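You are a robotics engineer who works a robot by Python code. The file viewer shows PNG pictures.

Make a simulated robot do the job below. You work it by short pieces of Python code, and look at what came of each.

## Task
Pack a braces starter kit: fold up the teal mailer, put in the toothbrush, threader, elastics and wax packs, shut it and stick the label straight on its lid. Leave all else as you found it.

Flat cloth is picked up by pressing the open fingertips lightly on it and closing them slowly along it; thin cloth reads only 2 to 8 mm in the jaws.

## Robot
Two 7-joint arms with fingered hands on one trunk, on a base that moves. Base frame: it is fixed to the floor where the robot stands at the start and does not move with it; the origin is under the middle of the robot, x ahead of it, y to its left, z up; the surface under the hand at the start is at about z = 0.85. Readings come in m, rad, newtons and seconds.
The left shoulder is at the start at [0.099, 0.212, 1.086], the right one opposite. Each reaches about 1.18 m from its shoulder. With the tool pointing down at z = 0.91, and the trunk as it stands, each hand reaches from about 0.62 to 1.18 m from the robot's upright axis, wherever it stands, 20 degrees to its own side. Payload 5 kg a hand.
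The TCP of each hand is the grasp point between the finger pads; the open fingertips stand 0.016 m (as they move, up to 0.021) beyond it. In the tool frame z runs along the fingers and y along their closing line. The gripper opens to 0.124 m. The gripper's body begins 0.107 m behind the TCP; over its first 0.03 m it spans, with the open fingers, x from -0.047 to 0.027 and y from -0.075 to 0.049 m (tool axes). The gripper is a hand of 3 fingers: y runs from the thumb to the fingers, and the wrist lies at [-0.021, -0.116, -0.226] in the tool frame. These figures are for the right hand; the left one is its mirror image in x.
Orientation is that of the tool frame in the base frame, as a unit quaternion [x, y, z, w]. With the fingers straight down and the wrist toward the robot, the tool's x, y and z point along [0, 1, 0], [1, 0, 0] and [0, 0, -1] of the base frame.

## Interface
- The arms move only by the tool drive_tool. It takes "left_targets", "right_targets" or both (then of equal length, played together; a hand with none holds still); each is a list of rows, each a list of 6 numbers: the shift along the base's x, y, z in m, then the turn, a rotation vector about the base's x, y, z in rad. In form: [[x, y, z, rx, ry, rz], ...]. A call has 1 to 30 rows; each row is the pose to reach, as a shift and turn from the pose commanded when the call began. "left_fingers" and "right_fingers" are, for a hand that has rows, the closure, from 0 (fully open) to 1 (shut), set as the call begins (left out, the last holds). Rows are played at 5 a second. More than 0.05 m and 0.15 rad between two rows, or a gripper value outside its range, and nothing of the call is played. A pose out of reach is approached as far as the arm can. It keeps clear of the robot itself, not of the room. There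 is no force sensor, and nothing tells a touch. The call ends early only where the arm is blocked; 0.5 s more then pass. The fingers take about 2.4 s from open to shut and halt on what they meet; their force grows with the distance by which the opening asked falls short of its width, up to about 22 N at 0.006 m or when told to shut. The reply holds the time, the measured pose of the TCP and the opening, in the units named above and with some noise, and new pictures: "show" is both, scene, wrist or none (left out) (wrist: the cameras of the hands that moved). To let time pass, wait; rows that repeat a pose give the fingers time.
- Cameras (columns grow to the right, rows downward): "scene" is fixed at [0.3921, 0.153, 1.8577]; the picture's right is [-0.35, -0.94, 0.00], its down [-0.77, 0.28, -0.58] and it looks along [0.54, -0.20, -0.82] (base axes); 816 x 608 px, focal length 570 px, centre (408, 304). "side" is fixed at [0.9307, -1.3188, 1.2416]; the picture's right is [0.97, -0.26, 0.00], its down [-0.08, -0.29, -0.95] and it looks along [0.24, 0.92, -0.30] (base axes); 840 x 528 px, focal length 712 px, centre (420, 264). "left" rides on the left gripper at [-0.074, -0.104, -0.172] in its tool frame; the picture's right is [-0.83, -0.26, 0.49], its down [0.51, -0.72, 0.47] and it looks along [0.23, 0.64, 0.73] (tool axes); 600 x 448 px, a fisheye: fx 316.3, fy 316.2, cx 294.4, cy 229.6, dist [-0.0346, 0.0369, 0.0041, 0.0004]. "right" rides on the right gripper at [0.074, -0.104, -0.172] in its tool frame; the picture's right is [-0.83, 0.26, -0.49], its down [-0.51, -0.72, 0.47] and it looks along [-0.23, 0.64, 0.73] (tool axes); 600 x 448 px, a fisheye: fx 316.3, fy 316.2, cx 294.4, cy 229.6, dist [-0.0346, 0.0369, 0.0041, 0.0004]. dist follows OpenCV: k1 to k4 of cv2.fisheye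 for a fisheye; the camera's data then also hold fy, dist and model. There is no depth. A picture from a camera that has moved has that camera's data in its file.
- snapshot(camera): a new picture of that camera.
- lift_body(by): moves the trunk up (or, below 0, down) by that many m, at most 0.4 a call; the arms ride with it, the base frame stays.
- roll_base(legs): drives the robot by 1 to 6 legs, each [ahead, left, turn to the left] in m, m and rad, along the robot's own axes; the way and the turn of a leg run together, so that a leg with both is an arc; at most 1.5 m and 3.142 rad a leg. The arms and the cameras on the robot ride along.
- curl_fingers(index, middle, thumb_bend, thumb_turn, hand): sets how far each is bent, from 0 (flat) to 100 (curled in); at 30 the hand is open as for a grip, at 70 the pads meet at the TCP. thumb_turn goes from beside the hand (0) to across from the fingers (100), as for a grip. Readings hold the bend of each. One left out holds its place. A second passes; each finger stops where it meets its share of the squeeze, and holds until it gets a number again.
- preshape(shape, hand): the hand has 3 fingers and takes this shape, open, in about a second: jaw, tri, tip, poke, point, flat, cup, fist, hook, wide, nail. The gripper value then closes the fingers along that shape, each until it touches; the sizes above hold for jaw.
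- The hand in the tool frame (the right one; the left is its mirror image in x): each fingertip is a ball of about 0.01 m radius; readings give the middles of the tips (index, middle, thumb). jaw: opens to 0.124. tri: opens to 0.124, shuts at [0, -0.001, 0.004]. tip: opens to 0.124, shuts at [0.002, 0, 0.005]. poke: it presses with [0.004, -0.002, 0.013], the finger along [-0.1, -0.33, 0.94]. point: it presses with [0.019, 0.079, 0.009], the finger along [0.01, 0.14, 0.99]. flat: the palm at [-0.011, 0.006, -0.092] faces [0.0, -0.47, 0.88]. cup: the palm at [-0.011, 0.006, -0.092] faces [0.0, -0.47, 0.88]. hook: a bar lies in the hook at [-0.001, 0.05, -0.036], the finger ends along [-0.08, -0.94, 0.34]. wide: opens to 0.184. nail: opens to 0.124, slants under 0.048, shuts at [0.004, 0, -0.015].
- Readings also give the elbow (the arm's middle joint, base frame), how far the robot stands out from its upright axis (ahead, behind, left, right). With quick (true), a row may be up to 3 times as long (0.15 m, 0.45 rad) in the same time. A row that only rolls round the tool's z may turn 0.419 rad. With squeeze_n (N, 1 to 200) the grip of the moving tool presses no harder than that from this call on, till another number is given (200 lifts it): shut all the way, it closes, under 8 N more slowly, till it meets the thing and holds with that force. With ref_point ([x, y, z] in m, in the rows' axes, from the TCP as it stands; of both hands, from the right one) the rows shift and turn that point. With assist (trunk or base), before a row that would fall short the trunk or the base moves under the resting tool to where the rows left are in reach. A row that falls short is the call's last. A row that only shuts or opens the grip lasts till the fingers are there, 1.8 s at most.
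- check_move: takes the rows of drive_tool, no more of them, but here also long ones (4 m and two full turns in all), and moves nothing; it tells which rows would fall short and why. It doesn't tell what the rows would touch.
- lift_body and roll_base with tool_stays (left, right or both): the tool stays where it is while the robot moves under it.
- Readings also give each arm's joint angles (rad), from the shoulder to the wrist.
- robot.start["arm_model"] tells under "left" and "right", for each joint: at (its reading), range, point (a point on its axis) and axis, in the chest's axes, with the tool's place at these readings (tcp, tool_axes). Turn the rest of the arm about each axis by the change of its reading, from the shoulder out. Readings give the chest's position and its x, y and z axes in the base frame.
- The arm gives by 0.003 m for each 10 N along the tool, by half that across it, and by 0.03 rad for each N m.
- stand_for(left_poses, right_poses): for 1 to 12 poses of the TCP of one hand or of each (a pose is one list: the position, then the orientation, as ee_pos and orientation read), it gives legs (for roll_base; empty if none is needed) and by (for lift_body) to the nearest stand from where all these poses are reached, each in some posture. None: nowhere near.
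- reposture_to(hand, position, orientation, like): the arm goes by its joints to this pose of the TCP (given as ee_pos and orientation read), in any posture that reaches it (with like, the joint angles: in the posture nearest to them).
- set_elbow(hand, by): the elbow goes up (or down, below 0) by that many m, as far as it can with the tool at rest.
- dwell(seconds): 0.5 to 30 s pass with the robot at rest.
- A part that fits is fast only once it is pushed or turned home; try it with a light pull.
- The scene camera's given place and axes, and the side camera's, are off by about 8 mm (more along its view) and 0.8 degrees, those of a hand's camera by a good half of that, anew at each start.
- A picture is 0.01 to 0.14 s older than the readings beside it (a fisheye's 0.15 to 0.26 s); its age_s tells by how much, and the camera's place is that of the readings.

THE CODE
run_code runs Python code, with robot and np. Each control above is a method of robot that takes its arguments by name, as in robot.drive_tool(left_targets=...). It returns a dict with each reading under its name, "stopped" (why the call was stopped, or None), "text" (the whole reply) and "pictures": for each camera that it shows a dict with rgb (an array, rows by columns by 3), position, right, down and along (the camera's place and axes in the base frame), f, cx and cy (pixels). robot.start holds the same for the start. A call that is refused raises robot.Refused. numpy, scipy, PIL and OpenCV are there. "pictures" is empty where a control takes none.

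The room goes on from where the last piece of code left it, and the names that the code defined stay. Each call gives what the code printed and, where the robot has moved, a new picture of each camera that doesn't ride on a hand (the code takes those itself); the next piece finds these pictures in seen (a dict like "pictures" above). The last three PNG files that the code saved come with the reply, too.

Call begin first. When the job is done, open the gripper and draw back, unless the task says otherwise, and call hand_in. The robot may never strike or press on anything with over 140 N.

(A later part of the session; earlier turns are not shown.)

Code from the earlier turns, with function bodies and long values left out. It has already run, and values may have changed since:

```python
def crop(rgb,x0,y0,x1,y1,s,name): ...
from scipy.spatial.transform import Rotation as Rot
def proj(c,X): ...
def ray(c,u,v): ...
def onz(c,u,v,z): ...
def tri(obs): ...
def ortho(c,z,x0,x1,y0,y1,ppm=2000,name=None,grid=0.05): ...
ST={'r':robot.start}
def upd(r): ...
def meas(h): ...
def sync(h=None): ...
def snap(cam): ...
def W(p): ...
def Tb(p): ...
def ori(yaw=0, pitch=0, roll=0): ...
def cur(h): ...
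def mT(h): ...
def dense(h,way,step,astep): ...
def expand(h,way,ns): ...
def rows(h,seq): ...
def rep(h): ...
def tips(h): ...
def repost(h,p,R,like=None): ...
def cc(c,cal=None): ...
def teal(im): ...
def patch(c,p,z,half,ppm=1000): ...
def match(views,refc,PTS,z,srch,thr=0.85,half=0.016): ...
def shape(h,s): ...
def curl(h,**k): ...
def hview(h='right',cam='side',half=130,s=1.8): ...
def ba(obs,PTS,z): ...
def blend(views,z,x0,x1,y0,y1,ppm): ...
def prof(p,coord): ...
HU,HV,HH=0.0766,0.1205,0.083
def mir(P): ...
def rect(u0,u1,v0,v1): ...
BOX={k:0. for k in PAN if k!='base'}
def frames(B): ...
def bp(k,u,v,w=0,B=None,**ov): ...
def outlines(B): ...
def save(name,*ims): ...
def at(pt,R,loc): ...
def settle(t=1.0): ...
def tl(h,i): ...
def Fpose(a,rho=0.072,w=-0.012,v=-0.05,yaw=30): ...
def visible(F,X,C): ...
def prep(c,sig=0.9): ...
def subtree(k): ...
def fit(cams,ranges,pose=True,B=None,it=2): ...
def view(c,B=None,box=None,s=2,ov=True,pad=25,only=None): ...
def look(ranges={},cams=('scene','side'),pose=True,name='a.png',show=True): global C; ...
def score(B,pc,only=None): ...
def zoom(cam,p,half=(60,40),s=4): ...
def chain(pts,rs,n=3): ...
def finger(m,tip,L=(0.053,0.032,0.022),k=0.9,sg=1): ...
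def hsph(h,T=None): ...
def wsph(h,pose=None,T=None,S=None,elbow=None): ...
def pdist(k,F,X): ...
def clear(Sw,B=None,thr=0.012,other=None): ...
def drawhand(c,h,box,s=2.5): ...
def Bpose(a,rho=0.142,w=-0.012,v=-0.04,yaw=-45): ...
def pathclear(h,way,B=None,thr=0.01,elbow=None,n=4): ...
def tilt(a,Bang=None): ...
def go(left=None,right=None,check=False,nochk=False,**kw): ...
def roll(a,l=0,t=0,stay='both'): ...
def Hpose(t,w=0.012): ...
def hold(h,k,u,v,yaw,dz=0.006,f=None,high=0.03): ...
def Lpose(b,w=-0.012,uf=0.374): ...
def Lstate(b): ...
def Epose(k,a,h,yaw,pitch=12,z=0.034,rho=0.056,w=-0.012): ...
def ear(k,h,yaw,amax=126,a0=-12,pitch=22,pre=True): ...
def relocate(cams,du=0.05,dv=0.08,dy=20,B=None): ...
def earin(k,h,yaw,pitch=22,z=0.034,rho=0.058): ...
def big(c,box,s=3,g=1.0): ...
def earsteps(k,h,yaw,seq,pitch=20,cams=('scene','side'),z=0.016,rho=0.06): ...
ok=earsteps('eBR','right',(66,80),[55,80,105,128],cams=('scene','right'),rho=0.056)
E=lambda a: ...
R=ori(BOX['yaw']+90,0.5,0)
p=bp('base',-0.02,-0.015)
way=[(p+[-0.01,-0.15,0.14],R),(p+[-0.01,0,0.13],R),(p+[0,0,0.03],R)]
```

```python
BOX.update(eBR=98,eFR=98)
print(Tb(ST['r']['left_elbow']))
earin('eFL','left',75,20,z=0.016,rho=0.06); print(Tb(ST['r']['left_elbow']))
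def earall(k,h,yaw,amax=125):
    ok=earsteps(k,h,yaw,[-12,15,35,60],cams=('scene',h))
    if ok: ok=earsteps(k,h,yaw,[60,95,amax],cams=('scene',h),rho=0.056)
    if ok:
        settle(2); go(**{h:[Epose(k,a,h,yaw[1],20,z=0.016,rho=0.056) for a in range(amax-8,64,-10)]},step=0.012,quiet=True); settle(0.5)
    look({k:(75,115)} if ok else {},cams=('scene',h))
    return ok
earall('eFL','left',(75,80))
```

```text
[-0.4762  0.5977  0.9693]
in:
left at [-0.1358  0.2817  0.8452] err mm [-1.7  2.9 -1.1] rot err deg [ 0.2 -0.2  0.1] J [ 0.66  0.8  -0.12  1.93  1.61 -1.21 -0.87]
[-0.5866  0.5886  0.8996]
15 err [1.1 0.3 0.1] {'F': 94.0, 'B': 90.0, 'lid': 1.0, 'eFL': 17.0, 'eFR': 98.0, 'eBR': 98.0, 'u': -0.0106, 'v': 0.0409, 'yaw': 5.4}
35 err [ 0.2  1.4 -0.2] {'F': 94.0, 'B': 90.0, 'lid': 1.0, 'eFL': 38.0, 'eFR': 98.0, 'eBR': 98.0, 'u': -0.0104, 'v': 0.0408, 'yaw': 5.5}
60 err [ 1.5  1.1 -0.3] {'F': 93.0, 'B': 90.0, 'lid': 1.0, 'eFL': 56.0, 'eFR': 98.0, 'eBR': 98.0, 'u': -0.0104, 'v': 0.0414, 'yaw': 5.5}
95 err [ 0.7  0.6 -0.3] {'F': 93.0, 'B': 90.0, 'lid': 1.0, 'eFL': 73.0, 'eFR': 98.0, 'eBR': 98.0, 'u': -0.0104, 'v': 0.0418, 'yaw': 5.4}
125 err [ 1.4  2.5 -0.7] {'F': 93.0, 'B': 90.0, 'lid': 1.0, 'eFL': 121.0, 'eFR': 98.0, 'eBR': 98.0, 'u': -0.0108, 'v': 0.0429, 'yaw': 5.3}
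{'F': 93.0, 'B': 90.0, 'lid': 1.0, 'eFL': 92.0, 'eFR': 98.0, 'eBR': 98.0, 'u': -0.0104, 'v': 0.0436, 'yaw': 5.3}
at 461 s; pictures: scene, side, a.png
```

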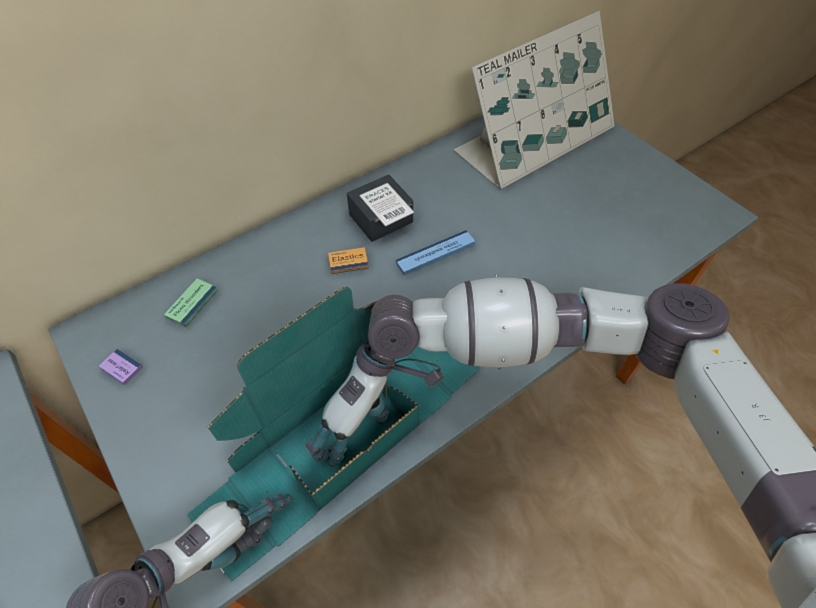

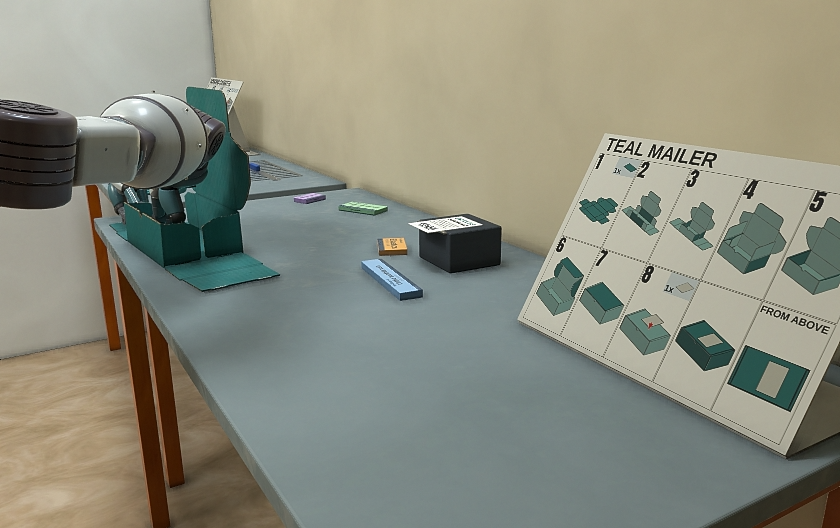

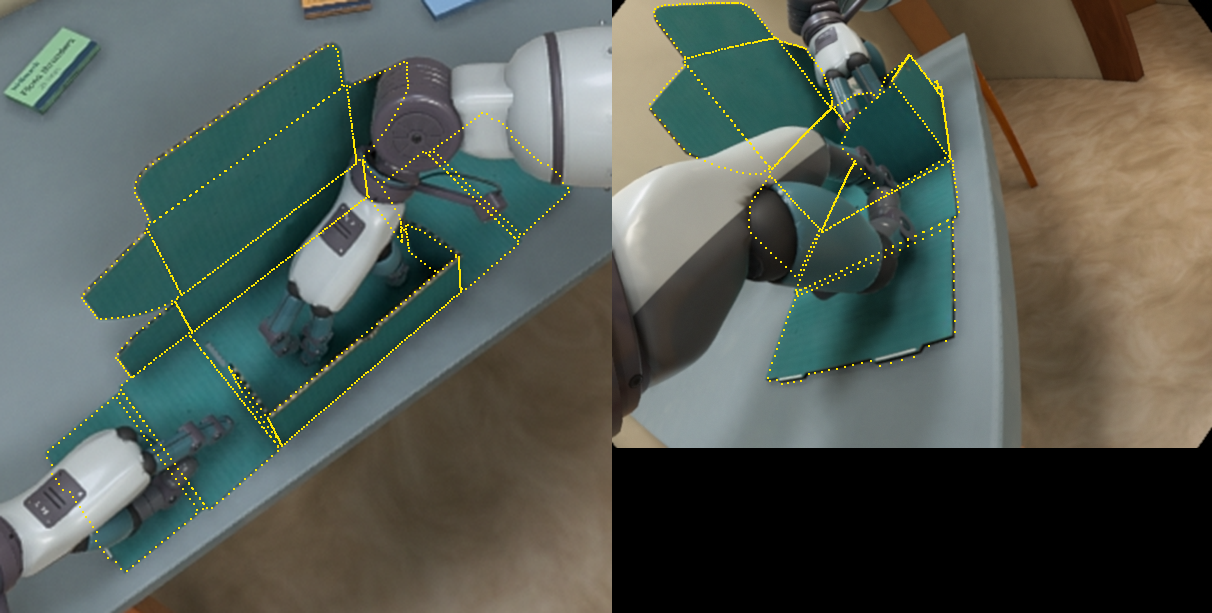

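```python
p,R=cur('left'); go(left=(p+[0,0.07,0.03],None),quiet=True)
def elbow(h,z):
    e=Tb(ST['r'][h+'_elbow']); r=upd(robot.set_elbow(hand=h,by=float(z-e[2]))); print(h,'elbow',Tb(r[h+'_elbow']),r[h+'_joint angles'])
elbow('left',1.08)
earin('eBL','left',75,20,z=0.016,rho=0.06); print(Tb(ST['r']['left_elbow']))
earall('eBL','left',(75,80))
```

```text
left elbow [-0.497   0.6668  1.0803] [1.293, 1.133, -0.937, 1.63, 2.171, -0.967, -1.216]
in:
left at [0.0667 0.3025 0.8379] err mm [ 0.5  1.  -3.4] rot err deg [-0.1  0.2  0.1] J [ 1.42  0.88 -0.99  1.32  2.07 -0.98 -1.19]
[-0.4057  0.5952  1.0435]
15 err [-1.1  0.7 -1.8] {'F': 93.0, 'B': 91.0, 'lid': 1.0, 'eFL': 92.0, 'eBL': 14.0, 'eFR': 98.0, 'eBR': 98.0, 'u': -0.0102, 'v': 0.0431, 'yaw': 5.4}
35 err [ 2.9  0.7 -0.4] {'F': 93.0, 'B': 91.0, 'lid': 1.0, 'eFL': 92.0, 'eBL': 32.0, 'eFR': 98.0, 'eBR': 98.0, 'u': -0.0098, 'v': 0.042, 'yaw': 5.2}
60 err [0.9 1.1 0.2] {'F': 93.0, 'B': 91.0, 'lid': 1.0, 'eFL': 92.0, 'eBL': 61.0, 'eFR': 98.0, 'eBR': 98.0, 'u': -0.0099, 'v': 0.0409, 'yaw': 5.4}
95 err [ 1.8  0.8 -0.1] {'F': 93.0, 'B': 91.0, 'lid': 1.0, 'eFL': 92.0, 'eBL': 101.0, 'eFR': 98.0, 'eBR': 98.0, 'u': -0.01, 'v': 0.0432, 'yaw': 5.3}
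125 err [ 0.2  1.3 -0.3] {'F': 93.0, 'B': 90.0, 'lid': 1.0, 'eFL': 92.0, 'eBL': 127.0, 'eFR': 98.0, 'eBR': 98.0, 'u': -0.0104, 'v': 0.0419, 'yaw': 5.1}
{'F': 93.0, 'B': 90.0, 'lid': 1.0, 'eFL': 92.0, 'eBL': 89.0, 'eFR': 98.0, 'eBR': 98.0, 'u': -0.0108, 'v': 0.0414, 'yaw': 5.2}
at 481 s; pictures: scene, side, a.png
```

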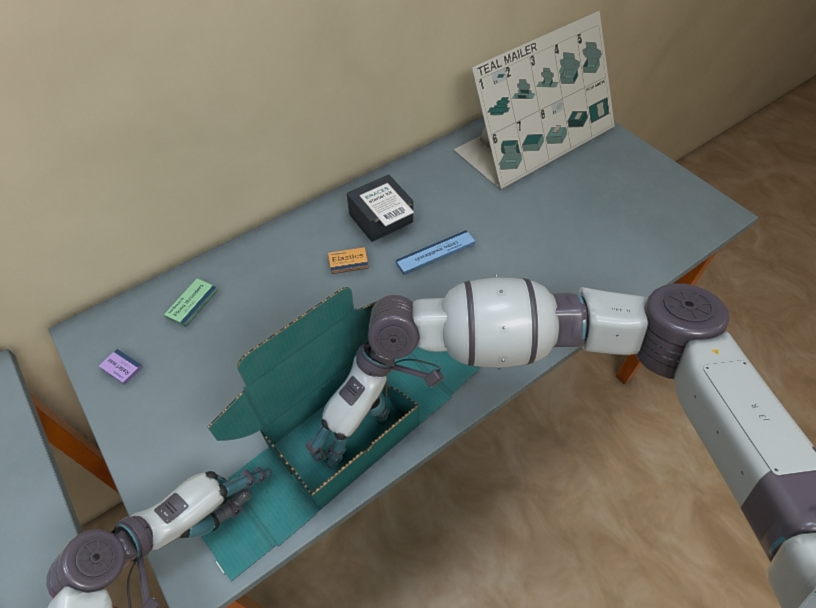

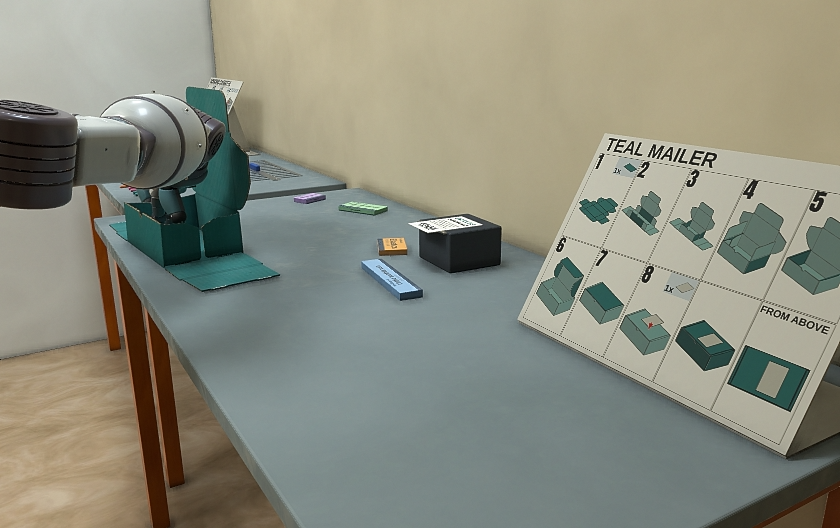

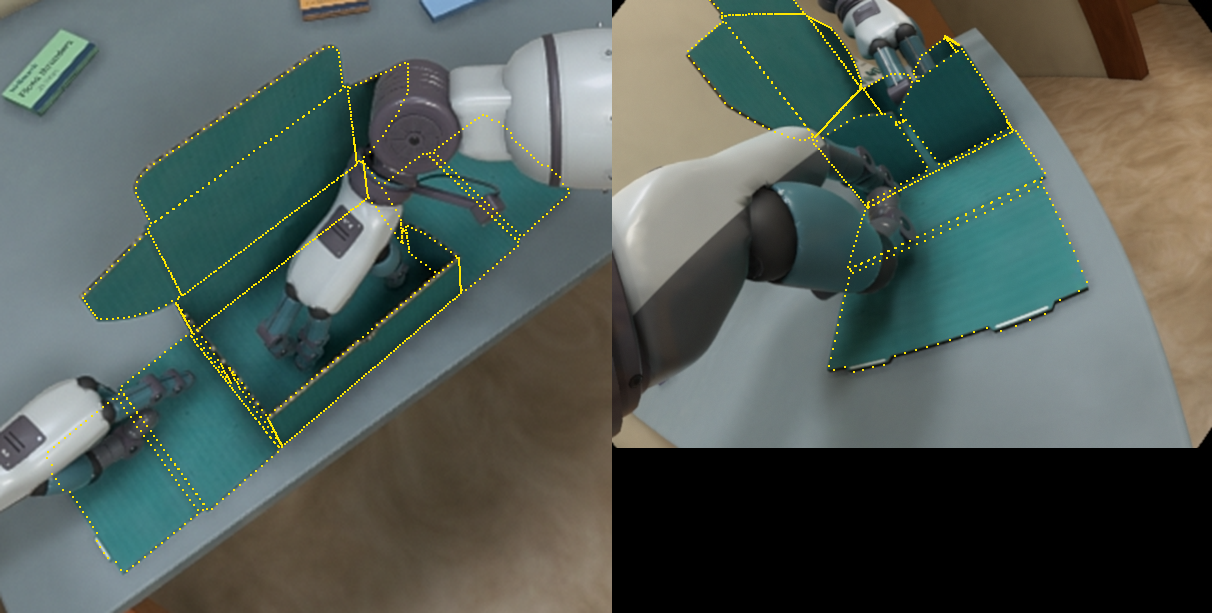

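```python
lp=tl('left',0); BOX['eBL']=93
p,R=cur('left'); go(left=[(p+[0,0.04,0.03],None),(p+[-0.04,0.04,0.16],None)],quiet=True)
Rq=ori(BOX['yaw']-45,15,0)
P_=lambda b:at(bp('lid',0.21,0.088,0.0125,B={**BOX,'B':b,'lid':0}),Rq,lp)
way=[P_(100),P_(91)]
pathclear('left',way); print(clear(wsph('left',P_(80)),{**BOX,'B':80},other=wsph('right')))
go(left=way,step=0.02,quiet=True); go(left=P_(80),step=0.005); go(left=P_(100),step=0.005,quiet=True)
Rq=ori(BOX['yaw']-90,15,0)
Q_=lambda a,up=0:at(bp('F',-0.15,0.092,0.0125,F=a)+[0,0,up],Rq,lp)
way=[Q_(100,0.06),Q_(100)]
pathclear('left',way); print(clear(wsph('left',Q_(80)),{**BOX,'F':80},other=wsph('right')))
go(left=way,step=0.02,quiet=True); go(left=Q_(80),step=0.004); go(left=[Q_(100),Q_(100,0.05)],step=0.008,quiet=True)
go(left=([-0.06,0.27,0.99],ori(-80,15,0)),quiet=True); settle(0.5)
look({'F':(80,96),'B':(80,96),'lid':(-6,6)},cams=('scene','side','left'))
```

```text
1 1 index-lid:8
1 2 index-lid:3
1 3 index-lid:-2 index-wL:8
index-lid:-1 index-wL:11
left at [0.0233 0.203  0.9643] err mm [ 0.2  2.8 -1. ] rot err deg [ 0.  -0.  -0.3] J [ 1.6   1.   -1.14  1.89  1.19 -0.78  0.2 ]
1 3 index-F:10
index-F:2
left at [-0.0811  0.2017  0.9051] err mm [ 2.  -1.  -1.1] rot err deg [0.  0.2 0.4] J [ 1.48  1.01 -1.08  1.79  1.98 -1.   -0.97]
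{'F': 92.0, 'B': 84.0, 'lid': 2.0, 'eFL': 92.0, 'eBL': 93.0, 'eFR': 98.0, 'eBR': 98.0, 'u': -0.0113, 'v': 0.0425, 'yaw': 5.0}
at 498 s; pictures: scene, side, a.png
```

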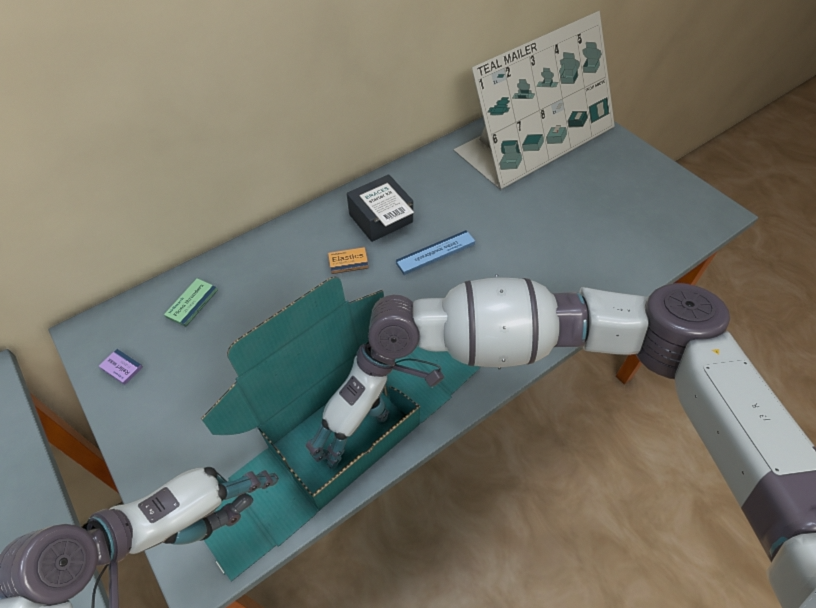

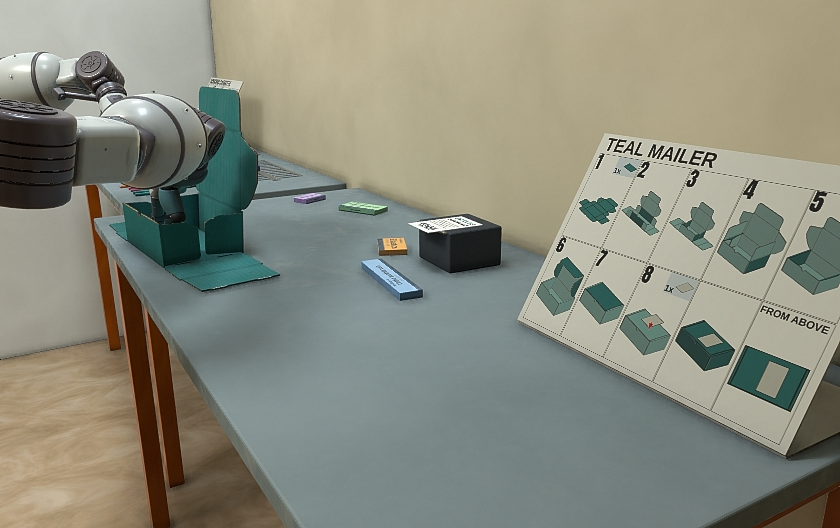

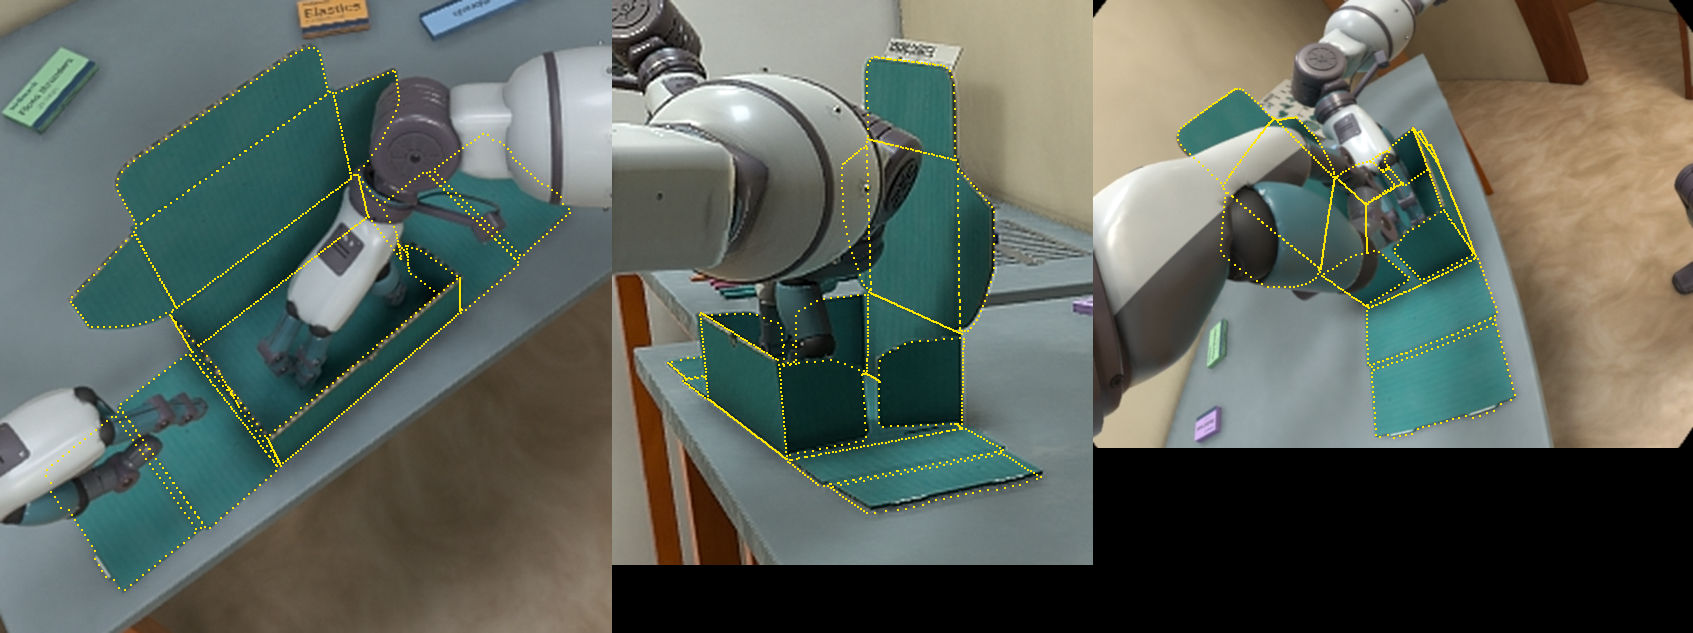

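```python
go(left=[Q_(100,0.06),Q_(100)],step=0.02,quiet=True); go(left=Q_(76),step=0.004,quiet=True); settle(0.5); go(left=[Q_(100),Q_(100,0.05)],step=0.008,quiet=True)
go(left=([-0.10,0.30,1.0],ori(-80,15,0)),quiet=True); settle(0.5)
look({'F':(80,96)},cams=('scene','side','left'),show=False)
p,R=cur('right'); p=np.array([p[0],p[1],0.875])
go(right=(p,None),step=0.005,quiet=True)
R2=ori(93,0.5,0)
go(right=[(p+[-0.035,0,0],None),(p+[-0.098,-0.004,0],R2)],step=0.005)
go(right=(p+[-0.085,-0.004,0],None),step=0.005,quiet=True); settle(0.5)
BOX['u']-=0.065; BOX['yaw']=3
relocate([snap('scene'),snap('side')],0.02,0.02,5)
look({'F':(80,96),'B':(80,96)},cams=('scene','side','left'))
```

```text
{'F': 92.0, 'B': 84.0, 'lid': 2.0, 'eFL': 92.0, 'eBL': 93.0, 'eFR': 98.0, 'eBR': 98.0, 'u': -0.0107, 'v': 0.0417, 'yaw': 5.2}
right at [-0.1286  0.0227  0.8762] err mm [-0.6  1.8  1.2] rot err deg [-0.1  0.2  0.3] J [ 1.8   0.74 -1.5   1.88  1.72 -0.96 -0.62]
{'F': 93.0, 'B': 87.0, 'lid': 2.0, 'eFL': 92.0, 'eBL': 93.0, 'eFR': 98.0, 'eBR': 98.0, 'u': -0.0707, 'v': 0.0419, 'yaw': 5.6}
at 514 s; pictures: scene, side, a.png
```

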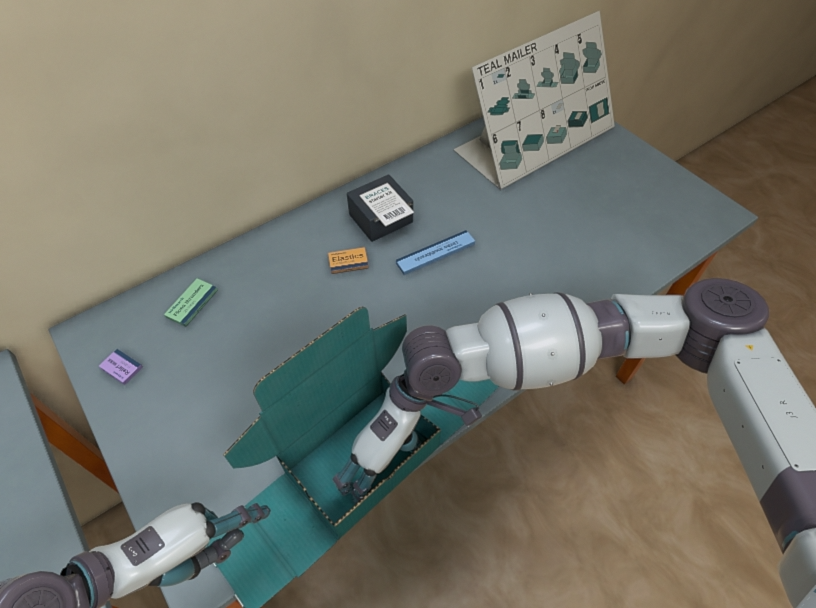

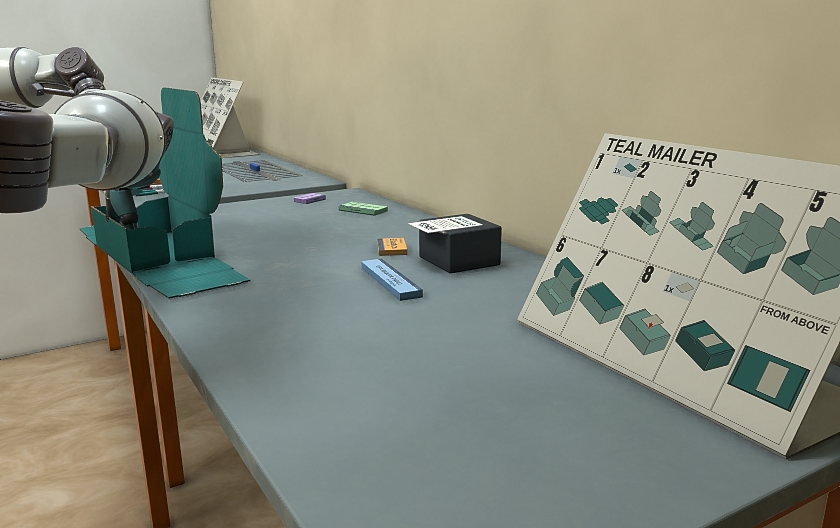

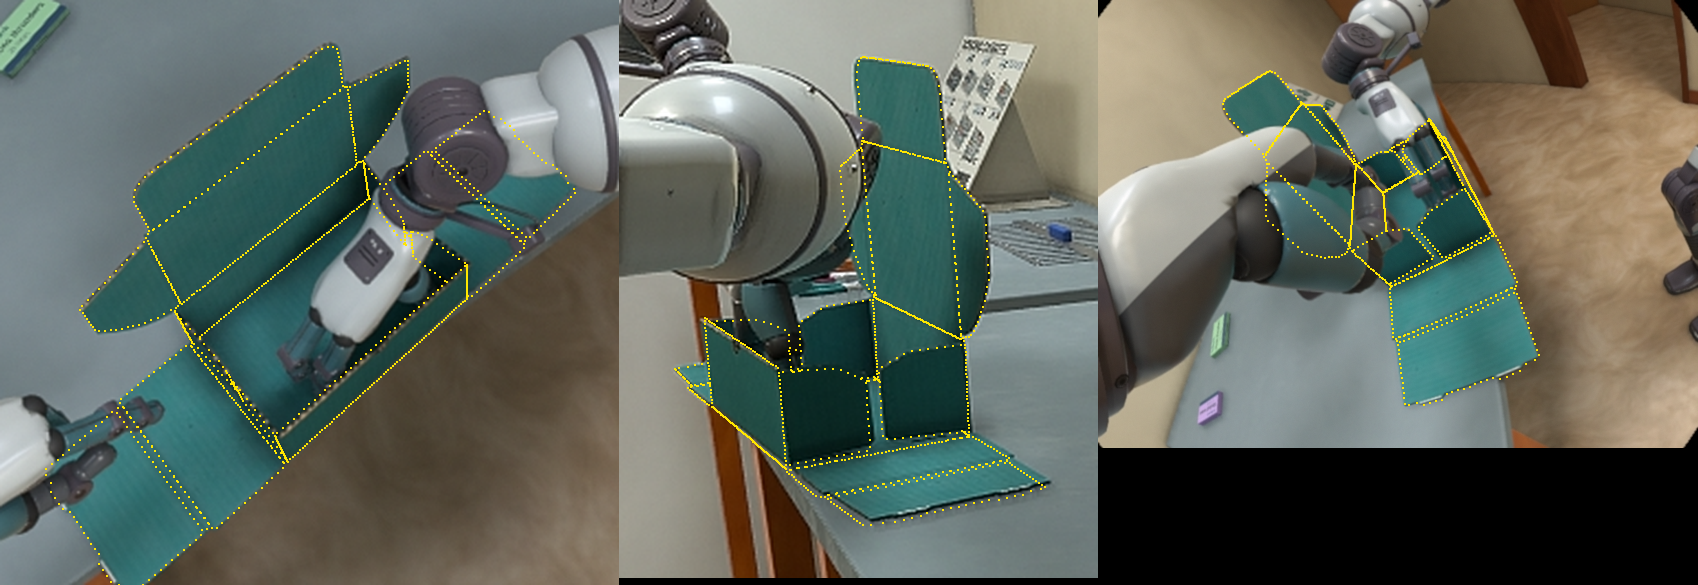

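```python
p,R=cur('right')
go(right=[(p+[0.02,0,0.0],None),(p+[0.02,0,0.12],None)],step=0.02,quiet=True)
go(left=([-0.12,0.33,1.03],ori(-50,15,0)),quiet=True); shape('left','flat')
roll(-0.09)
R=ori(BOX['yaw'],0.5,0); q=bp('base',-0.002,0.03); q[2]=0.8675
way=[(q+[-0.045,-0.02,0.15],ori(50,0,0)),(q+[-0.025,0,0.15],R)]
pathclear('right',way); go(right=way,rf=0.62,quiet=True); settle(1); print(ST['r']['right_fingertips'])
way=[(q+[0,0,0.10],R),(q+[0,0,0.012],R)]
pathclear('right',way,thr=0.006)
ll=tl('left',1)
def Spose(h,a,uu=-0.063,rho=0.07,yaw=15):
    s=1 if h=='left' else -1; k='SL' if s>0 else 'SR'
    R=Rot.from_euler('z',BOX['yaw'],degrees=True)*Rot.from_euler('x',s*max(a,0)*0.8,degrees=True)*ori(-s*yaw,40,0)
    return at(bp(k,uu,s*(HV+rho),-0.012,**{k:a}),R,tl(h,1))
for a in(-14,0,20,40,60,80): print(a,clear(wsph('left',Spose('left',a),elbow=np.array([-0.7,0.55,0.9])),{**BOX,'SL':max(a,0)}))
pre=Spose('left',-14)
wayl=[at([-0.21,0.30,0.98],ori(-45,20,0),ll),at([-0.21,0.25,0.86],ori(-25,35,0),ll),(pre[0]+[-0.05,0,0],pre[1]),pre]
pathclear('left',wayl,elbow=np.array([-0.7,0.55,0.95]))
go(left=wayl+[Spose('left',a) for a in(0,20,40,60,80)],check=True)
```

```text
left flat [3.0, 5.0, 34.0, 15.0] [[-0.0145, 0.1118, -0.023], [0.0151, 0.1225, -0.0148], [-0.0527, 0.0674, -0.0586]] 0.0
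robot at [-0.85    0.0368] -0.456111279745373
[[0.0092, 0.0323, 0.0047], [-0.0163, 0.0335, 0.0052], [0.0001, -0.0347, 0.0029]]
0 3 middle-lid:5
1 0 middle-lid:5
1 1 middle-lid:4
1 2 thumb-F:1 middle-B:4 middle-lid:4
1 3 thumb-F:-3 middle-B:3
-14 middle-TABLE:7 middle-SL:12
0 middle-SL:-4 middle-rL:1 middle-iL:6 index-SL:7 middle-TABLE:8
20 middle-SL:-3 middle-rL:1 index-SL:5 middle-iL:6
40 middle-SL:-3 middle-rL:1 index-SL:4 middle-iL:6
60 middle-SL:-3 middle-rL:1 index-SL:3 middle-iL:6
80 middle-SL:-2 middle-rL:1 index-SL:2 middle-iL:7
3 3 middle-TABLE:7
every row is in reach
left fingertips at the last pose, as now bent (base frame): [[0.623, 0.211, 0.89], [0.64, 0.222, 0.918], [0.565, 0.183, 0.87]]
at 526 s; pictures: scene, side
```

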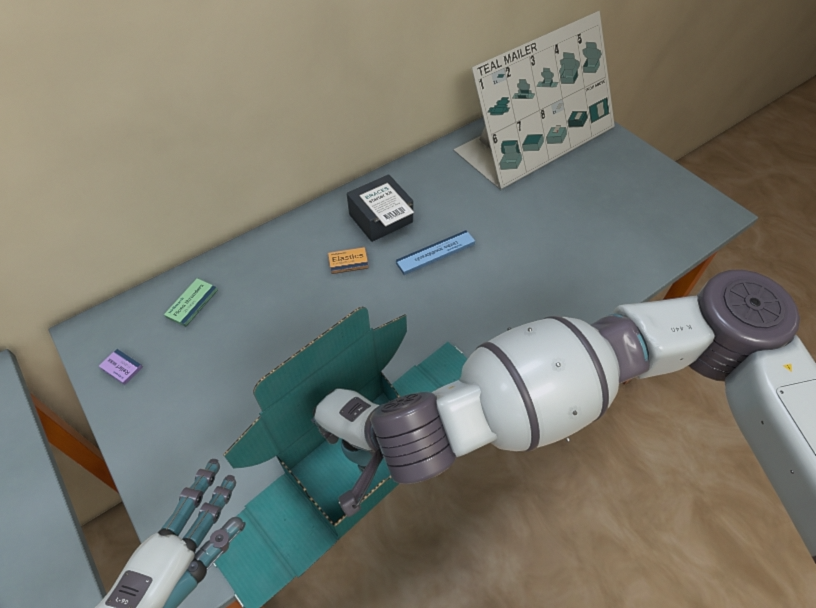

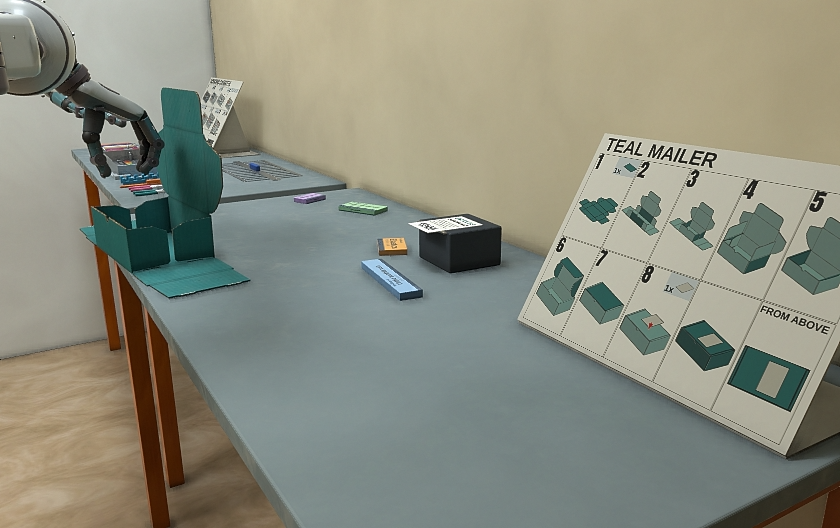

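```python
R=ori(BOX['yaw']+14,0.5,0); q=bp('base',0.0,0.03); q[2]=0.8675
go(right=(q+[-0.012,0,0.14],R),rf=0.7,quiet=True); settle(0.7)
pathclear('right',[(q+[-0.005,0,0.08],R),(q+[0,0,0.012],R)],thr=0.004)
go(right=[(q+[-0.005,0,0.08],R),(q+[0,0,0.012],R)],step=0.015,quiet=True)
go(right=(q+[0,0,-0.008],R),step=0.006); settle(0.5); print(tips('right'))
look({'F':(80,96)},show=False)
go(left=wayl[:-1]); go(left=Spose('left',-14),step=0.01); print(Tb(ST['r']['left_elbow']))
go(left=[Spose('left',a,uu=-0.063 if a<15 else -0.056) for a in range(-10,41,5)],step=0.01); settle(0.5)
BOX['SL']=40; look({'SL':(25,55),'rL':(-10,10)},cams=('scene','side','right'),show=False)
go(left=[Spose('left',a,uu=-0.056) for a in range(45,81,5)],step=0.01); settle(1)
BOX['SL']=80; look({'SL':(60,92),'rL':(-10,10)},cams=('scene','side','right'))
```

```text
1 3 middle-B:2
right at [-0.0722  0.0712  0.8687] err mm [ 1.5 -0.6  9.2] rot err deg [0.2 0.4 0.1] J [ 1.92  0.53 -1.66  1.75  0.85 -1.06  1.08]
[[-0.0488  0.0891  0.8634]
 [-0.0405  0.0666  0.8644]
 [-0.1     0.0606  0.8649]]
{'F': 92.0, 'B': 87.0, 'lid': 2.0, 'eFL': 92.0, 'eBL': 93.0, 'eFR': 98.0, 'eBR': 98.0, 'u': -0.0712, 'v': 0.0426, 'yaw': 6.2}
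left at [-0.2855  0.2207  0.721 ] err mm [ 2.5  1.8 -0. ] rot err deg [ 0.2 -0.2 -0.2] J [ 1.37  1.07 -1.93  2.19 -0.87 -1.21  2.01]
left at [-0.2401  0.2171  0.7207] err mm [ 0.2 -0.7 -0.3] rot err deg [ 0.2 -0.1 -0.3] J [ 1.41  1.03 -1.89  2.13 -0.8  -1.16  2.01]
[-0.561   0.6434  1.0516]
left at [-0.2371  0.2685  0.803 ] err mm [ 1.6  0.7 -1.7] rot err deg [-0.1  0.1 -0.1] J [ 1.63  1.09 -1.94  2.33 -0.43 -1.32  1.31]
{'F': 92.0, 'B': 87.0, 'lid': 2.0, 'eFL': 92.0, 'eBL': 93.0, 'SL': 43.0, 'rL': -5.0, 'eFR': 98.0, 'eBR': 98.0, 'u': -0.0704, 'v': 0.0418, 'yaw': 6.1}
left at [-0.2365  0.2652  0.88  ] err mm [ 0.4  0.5 -1.3] rot err deg [0.1 0.1 0.3] J [ 1.81  0.93 -1.97  2.4  -0.18 -1.68  0.74]
{'F': 92.0, 'B': 87.0, 'lid': 2.0, 'eFL': 92.0, 'eBL': 93.0, 'SL': 80.0, 'rL': -1.0, 'eFR': 98.0, 'eBR': 98.0, 'u': -0.0712, 'v': 0.0422, 'yaw': 6.1}
at 547 s; pictures: scene, side, a.png
```

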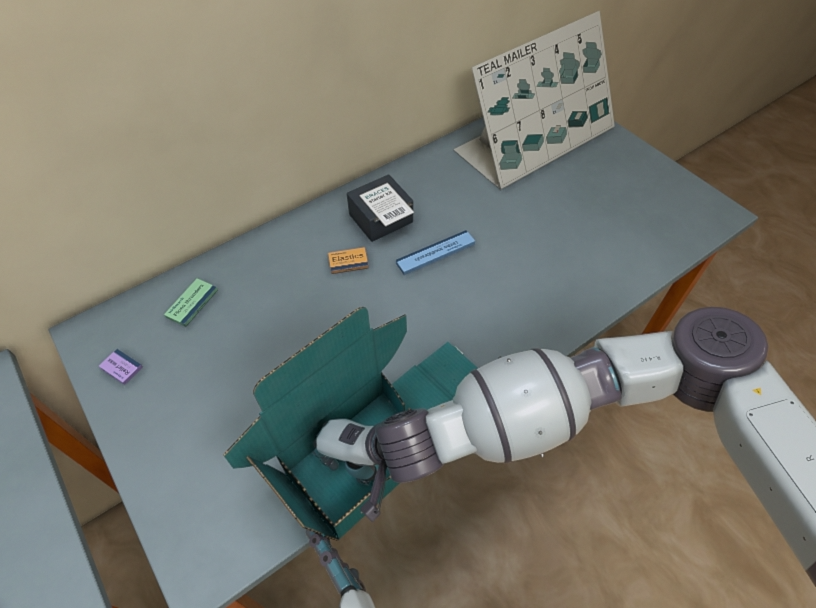

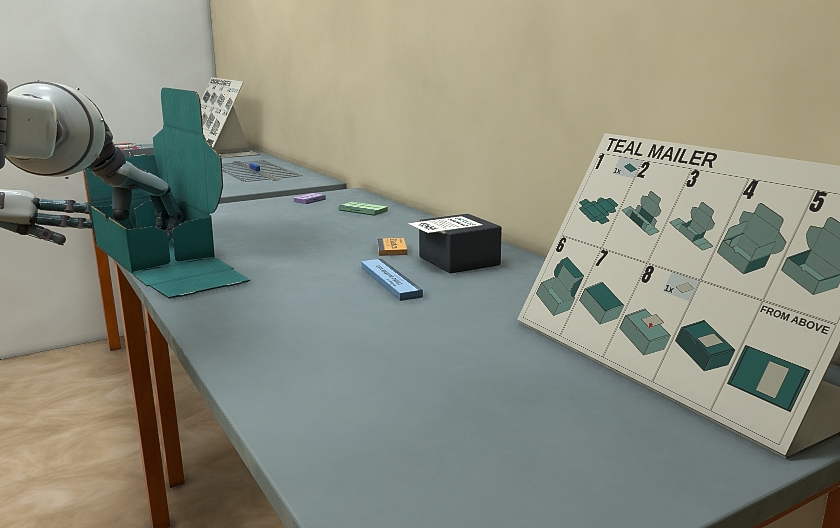

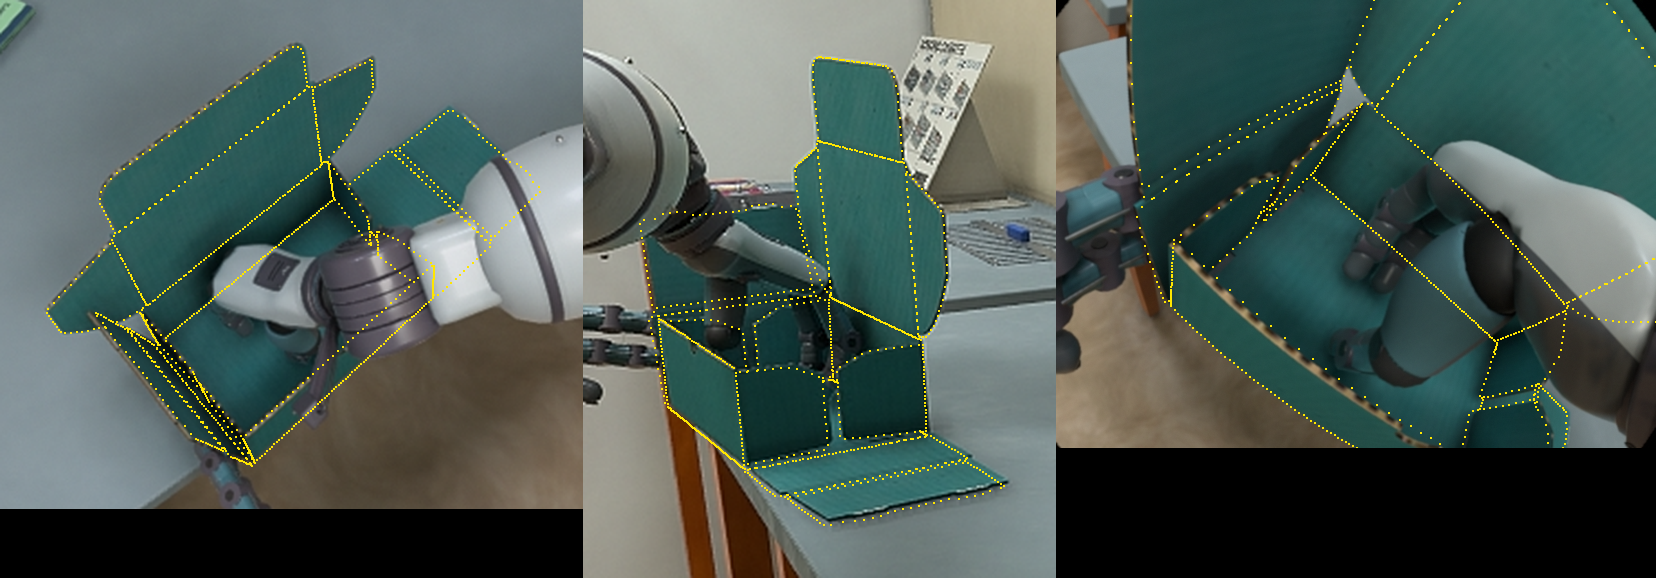

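```python
go(left=[Spose('left',a,uu=-0.056) for a in(84,88,91)],step=0.01); settle(4)
BOX['SL']=90; look({'SL':(80,95),'F':(84,95),'B':(82,93)},cams=('scene','right'),show=False)
go(left=[Spose('left',a,uu=-0.056) for a in range(85,39,-5)],step=0.01,quiet=True); settle(0.5)
BOX['SL']=58; look({'SL':(45,75),'rL':(-5,5)},cams=('scene','side','right'),show=False)
p,R=cur('left')
way=[(p+[-0.04,0.01,0],R),at([-0.20,0.33,0.98],ori(-45,20,0),ll),([-0.14,0.38,1.05],ori(-75,0,0))]
pathclear('left',way,elbow=np.array([-0.56,0.68,1.08])); go(left=way)
shape('left','jaw'); settle(0.5)
JAW={}
for f in(0.0,0.2,0.4,0.6,0.8,1.0):
    go(left=(cur('left')[0],None),lf=f,quiet=True); r=settle(0.6); JAW[f]=np.array(r['left_fingertips']); print(f,r['left_fingertips'],r['left_finger_gap'])
```

```text
left at [-0.2373  0.2586  0.8978] err mm [ 0.3  2.2 -1.7] rot err deg [ 0.1 -0.1  0.2] J [ 1.83  0.86 -1.98  2.4  -0.14 -1.79  0.61]
{'F': 90.0, 'B': 87.0, 'lid': 2.0, 'eFL': 92.0, 'eBL': 93.0, 'SL': 93.0, 'rL': -1.0, 'eFR': 98.0, 'eBR': 98.0, 'u': -0.0716, 'v': 0.0417, 'yaw': 6.2}
{'F': 90.0, 'B': 87.0, 'lid': 2.0, 'eFL': 92.0, 'eBL': 93.0, 'SL': 65.0, 'rL': -1.0, 'eFR': 98.0, 'eBR': 98.0, 'u': -0.0696, 'v': 0.04, 'yaw': 6.4}
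left at [-0.1397  0.3803  1.0497] err mm [ 0.3  0.3 -0.3] rot err deg [-0.1  0.1  0.1] J [ 1.9   1.16 -1.26  1.66  2.   -1.29 -0.84]
left jaw [29.0, 27.0, 33.0, 91.0] [[-0.0098, 0.0742, 0.0029], [0.0148, 0.0775, 0.0063], [-0.0107, -0.0609, 0.0052]] 0.1171
0.0 [[-0.0092, 0.0703, 0.0038], [0.0158, 0.0721, 0.0049], [-0.0002, -0.0727, 0.0018]] 0.1152
0.2 [[-0.0087, 0.0589, 0.0057], [0.0154, 0.0605, 0.0062], [0.0, -0.0611, 0.004]] 0.1006
0.4 [[-0.0078, 0.0457, 0.0045], [0.0161, 0.0462, 0.0061], [-0.0003, -0.0485, 0.0046]] 0.0742
0.6 [[-0.0082, 0.0348, 0.0051], [0.0151, 0.0351, 0.005], [0.0, -0.0368, 0.0038]] 0.0499
0.8 [[-0.0089, 0.0217, 0.0044], [0.016, 0.0225, 0.0056], [0.0004, -0.0225, 0.0042]] 0.0233
1.0 [[-0.0075, 0.0062, 0.0053], [0.0166, 0.0015, 0.0026], [0.0008, -0.0042, 0.0026]] 0.0
at 572 s; pictures: scene, side
```

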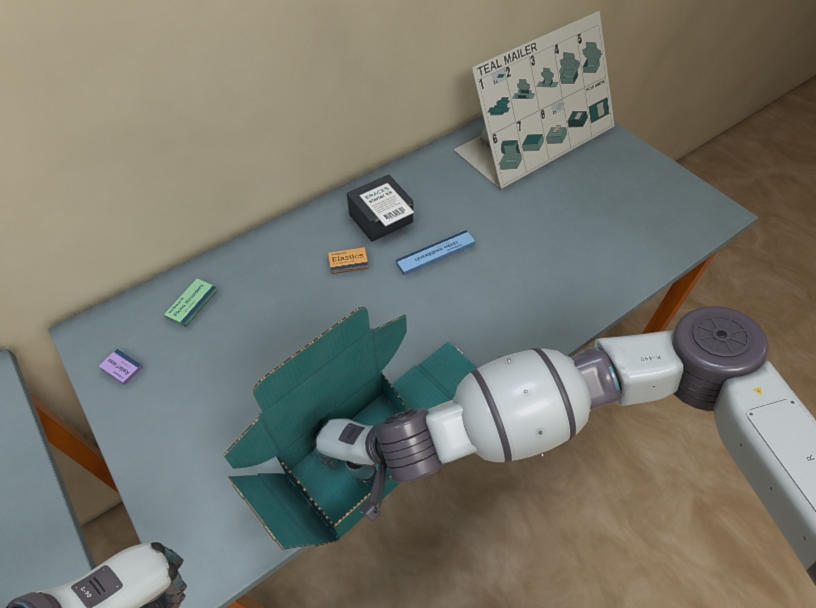

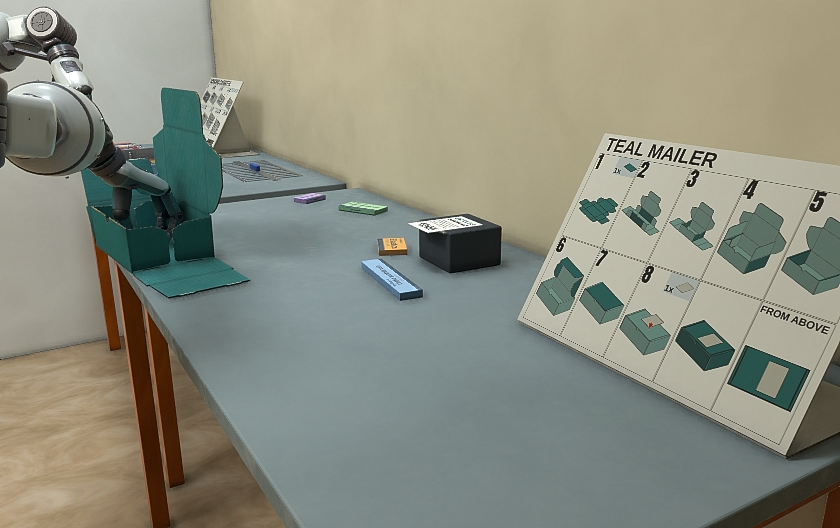

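```python
go(right=(cur('right')[0]+[0,0,0.02],None),step=0.006,quiet=True)
R=ori(BOX['yaw']+14,0.5,0); q=bp('base',-0.002,-0.045); q[2]=0.8675
pathclear('right',[(q+[0,0,0.012],R)],thr=0.003)
go(right=(q+[0,0,0.012],R),step=0.012,quiet=True); go(right=(q+[0,0,-0.009],R),step=0.006); settle(0.5)
look({'F':(84,95),'SL':(55,75)},cams=('scene','side','right'),show=False)
def jawT(h,f):
    y=0.0715-0.0615*f; T=np.array([[0.0085,y-0.0005,0.005],[-0.016,y+0.0005,0.0055],[0,-y-0.001,0.004]])
    if h=='left': T[:,0]*=-1
    return T
def Rstate(h,S,phi):
    n='L' if h=='left' else 'R'; return {**BOX,'S'+n:S,'r'+n:phi/2,'i'+n:phi/2}
def Rpose(h,S,phi,f,pitch,d,u0=-0.004,w=-0.012):
    s=1 if h=='left' else -1; T=jawT(h,f)
    return at(bp('iL' if s>0 else 'iR',u0,s*(0.2108+d),w,B=Rstate(h,S,phi)),ori(BOX['yaw']-s*90,pitch,0),(T[0]+T[1])/2)
def Rclear(h,S,phi,f,pitch,d):
    o='left' if h=='right' else 'right'; B=Rstate(h,S,phi)
    print(S,phi,clear(wsph(h,Rpose(h,S,phi,f,pitch,d),jawT(h,f)),B,0.008,wsph(o)),'|',clear(wsph(o),B,0.01))
for a in[(58,0,.4,38,.069),(80,0,.4,35,.066),(91,0,.4,32,.064),(91,45,.4,28,.062),(91,90,.41,25,.06),(91,110,.49,16,.06),(91,130,.57,5,.06),(91,150,.7,0,.055),(91,180,.9,0,.047)]: Rclear('left',*a)
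```

```text
right at [-0.066  -0.0028  0.8693] err mm [ 0.6  2.1 10.8] rot err deg [ 0.2  0.3 -0.3] J [ 1.92  0.66 -1.67  1.78  0.89 -0.99  0.98]
{'F': 89.0, 'B': 87.0, 'lid': 2.0, 'eFL': 92.0, 'eBL': 93.0, 'SL': 65.0, 'rL': -1.0, 'eFR': 98.0, 'eBR': 98.0, 'u': -0.0703, 'v': 0.0399, 'yaw': 6.5}
58 0 middle-iL:-12 index-iL:-11 | index-base:1 middle-base:1 thumb-base:2 index-TABLE:3 middle-B:3 middle-TABLE:3 thumb-TABLE:4 thumb-F:9
80 0 middle-iL:-12 index-iL:-9 | index-base:1 middle-base:1 thumb-base:2 index-TABLE:3 middle-B:3 middle-TABLE:3 thumb-TABLE:4 thumb-F:9
91 0 middle-iL:-11 index-iL:-6 | index-base:1 middle-base:1 thumb-base:2 index-TABLE:3 middle-B:3 middle-TABLE:3 thumb-TABLE:4 thumb-F:9
91 45 middle-iL:0 index-iL:1 | index-base:1 middle-base:1 thumb-base:2 index-TABLE:3 middle-B:3 middle-TABLE:3 thumb-TABLE:4 thumb-F:9
91 90 middle-iL:0 index-iL:1 | index-base:1 middle-base:1 thumb-base:2 index-TABLE:3 middle-B:3 middle-TABLE:3 thumb-TABLE:4 thumb-F:9
91 110 index-iL:0 middle-iL:1 thumb-SL:3 thumb-eFL:7 | index-base:1 middle-base:1 thumb-base:2 index-TABLE:3 middle-B:3 middle-TABLE:3 thumb-TABLE:4 thumb-F:9
91 130 index-iL:0 middle-iL:1 thumb-SL:2 thumb-eFL:7 | index-base:1 middle-base:1 thumb-base:2 index-TABLE:3 middle-B:3 middle-TABLE:3 thumb-TABLE:4 thumb-F:9
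91 150 index-iL:0 middle-iL:1 thumb-SL:2 thumb-eFL:6 | index-base:1 middle-base:1 thumb-base:2 index-TABLE:3 middle-B:3 middle-TABLE:3 thumb-TABLE:4 thumb-F:9
91 180 index-iL:0 middle-iL:1 index-eFL:2 middle-eBL:2 thumb-SL:3 index-SL:7 thumb-eFL:8 | index-base:1 middle-base:1 thumb-base:2 index-TABLE:3 middle-B:3 middle-TABLE:3 thumb-TABLE:4 thumb-F:9
at 580 s; pictures: scene, side
```

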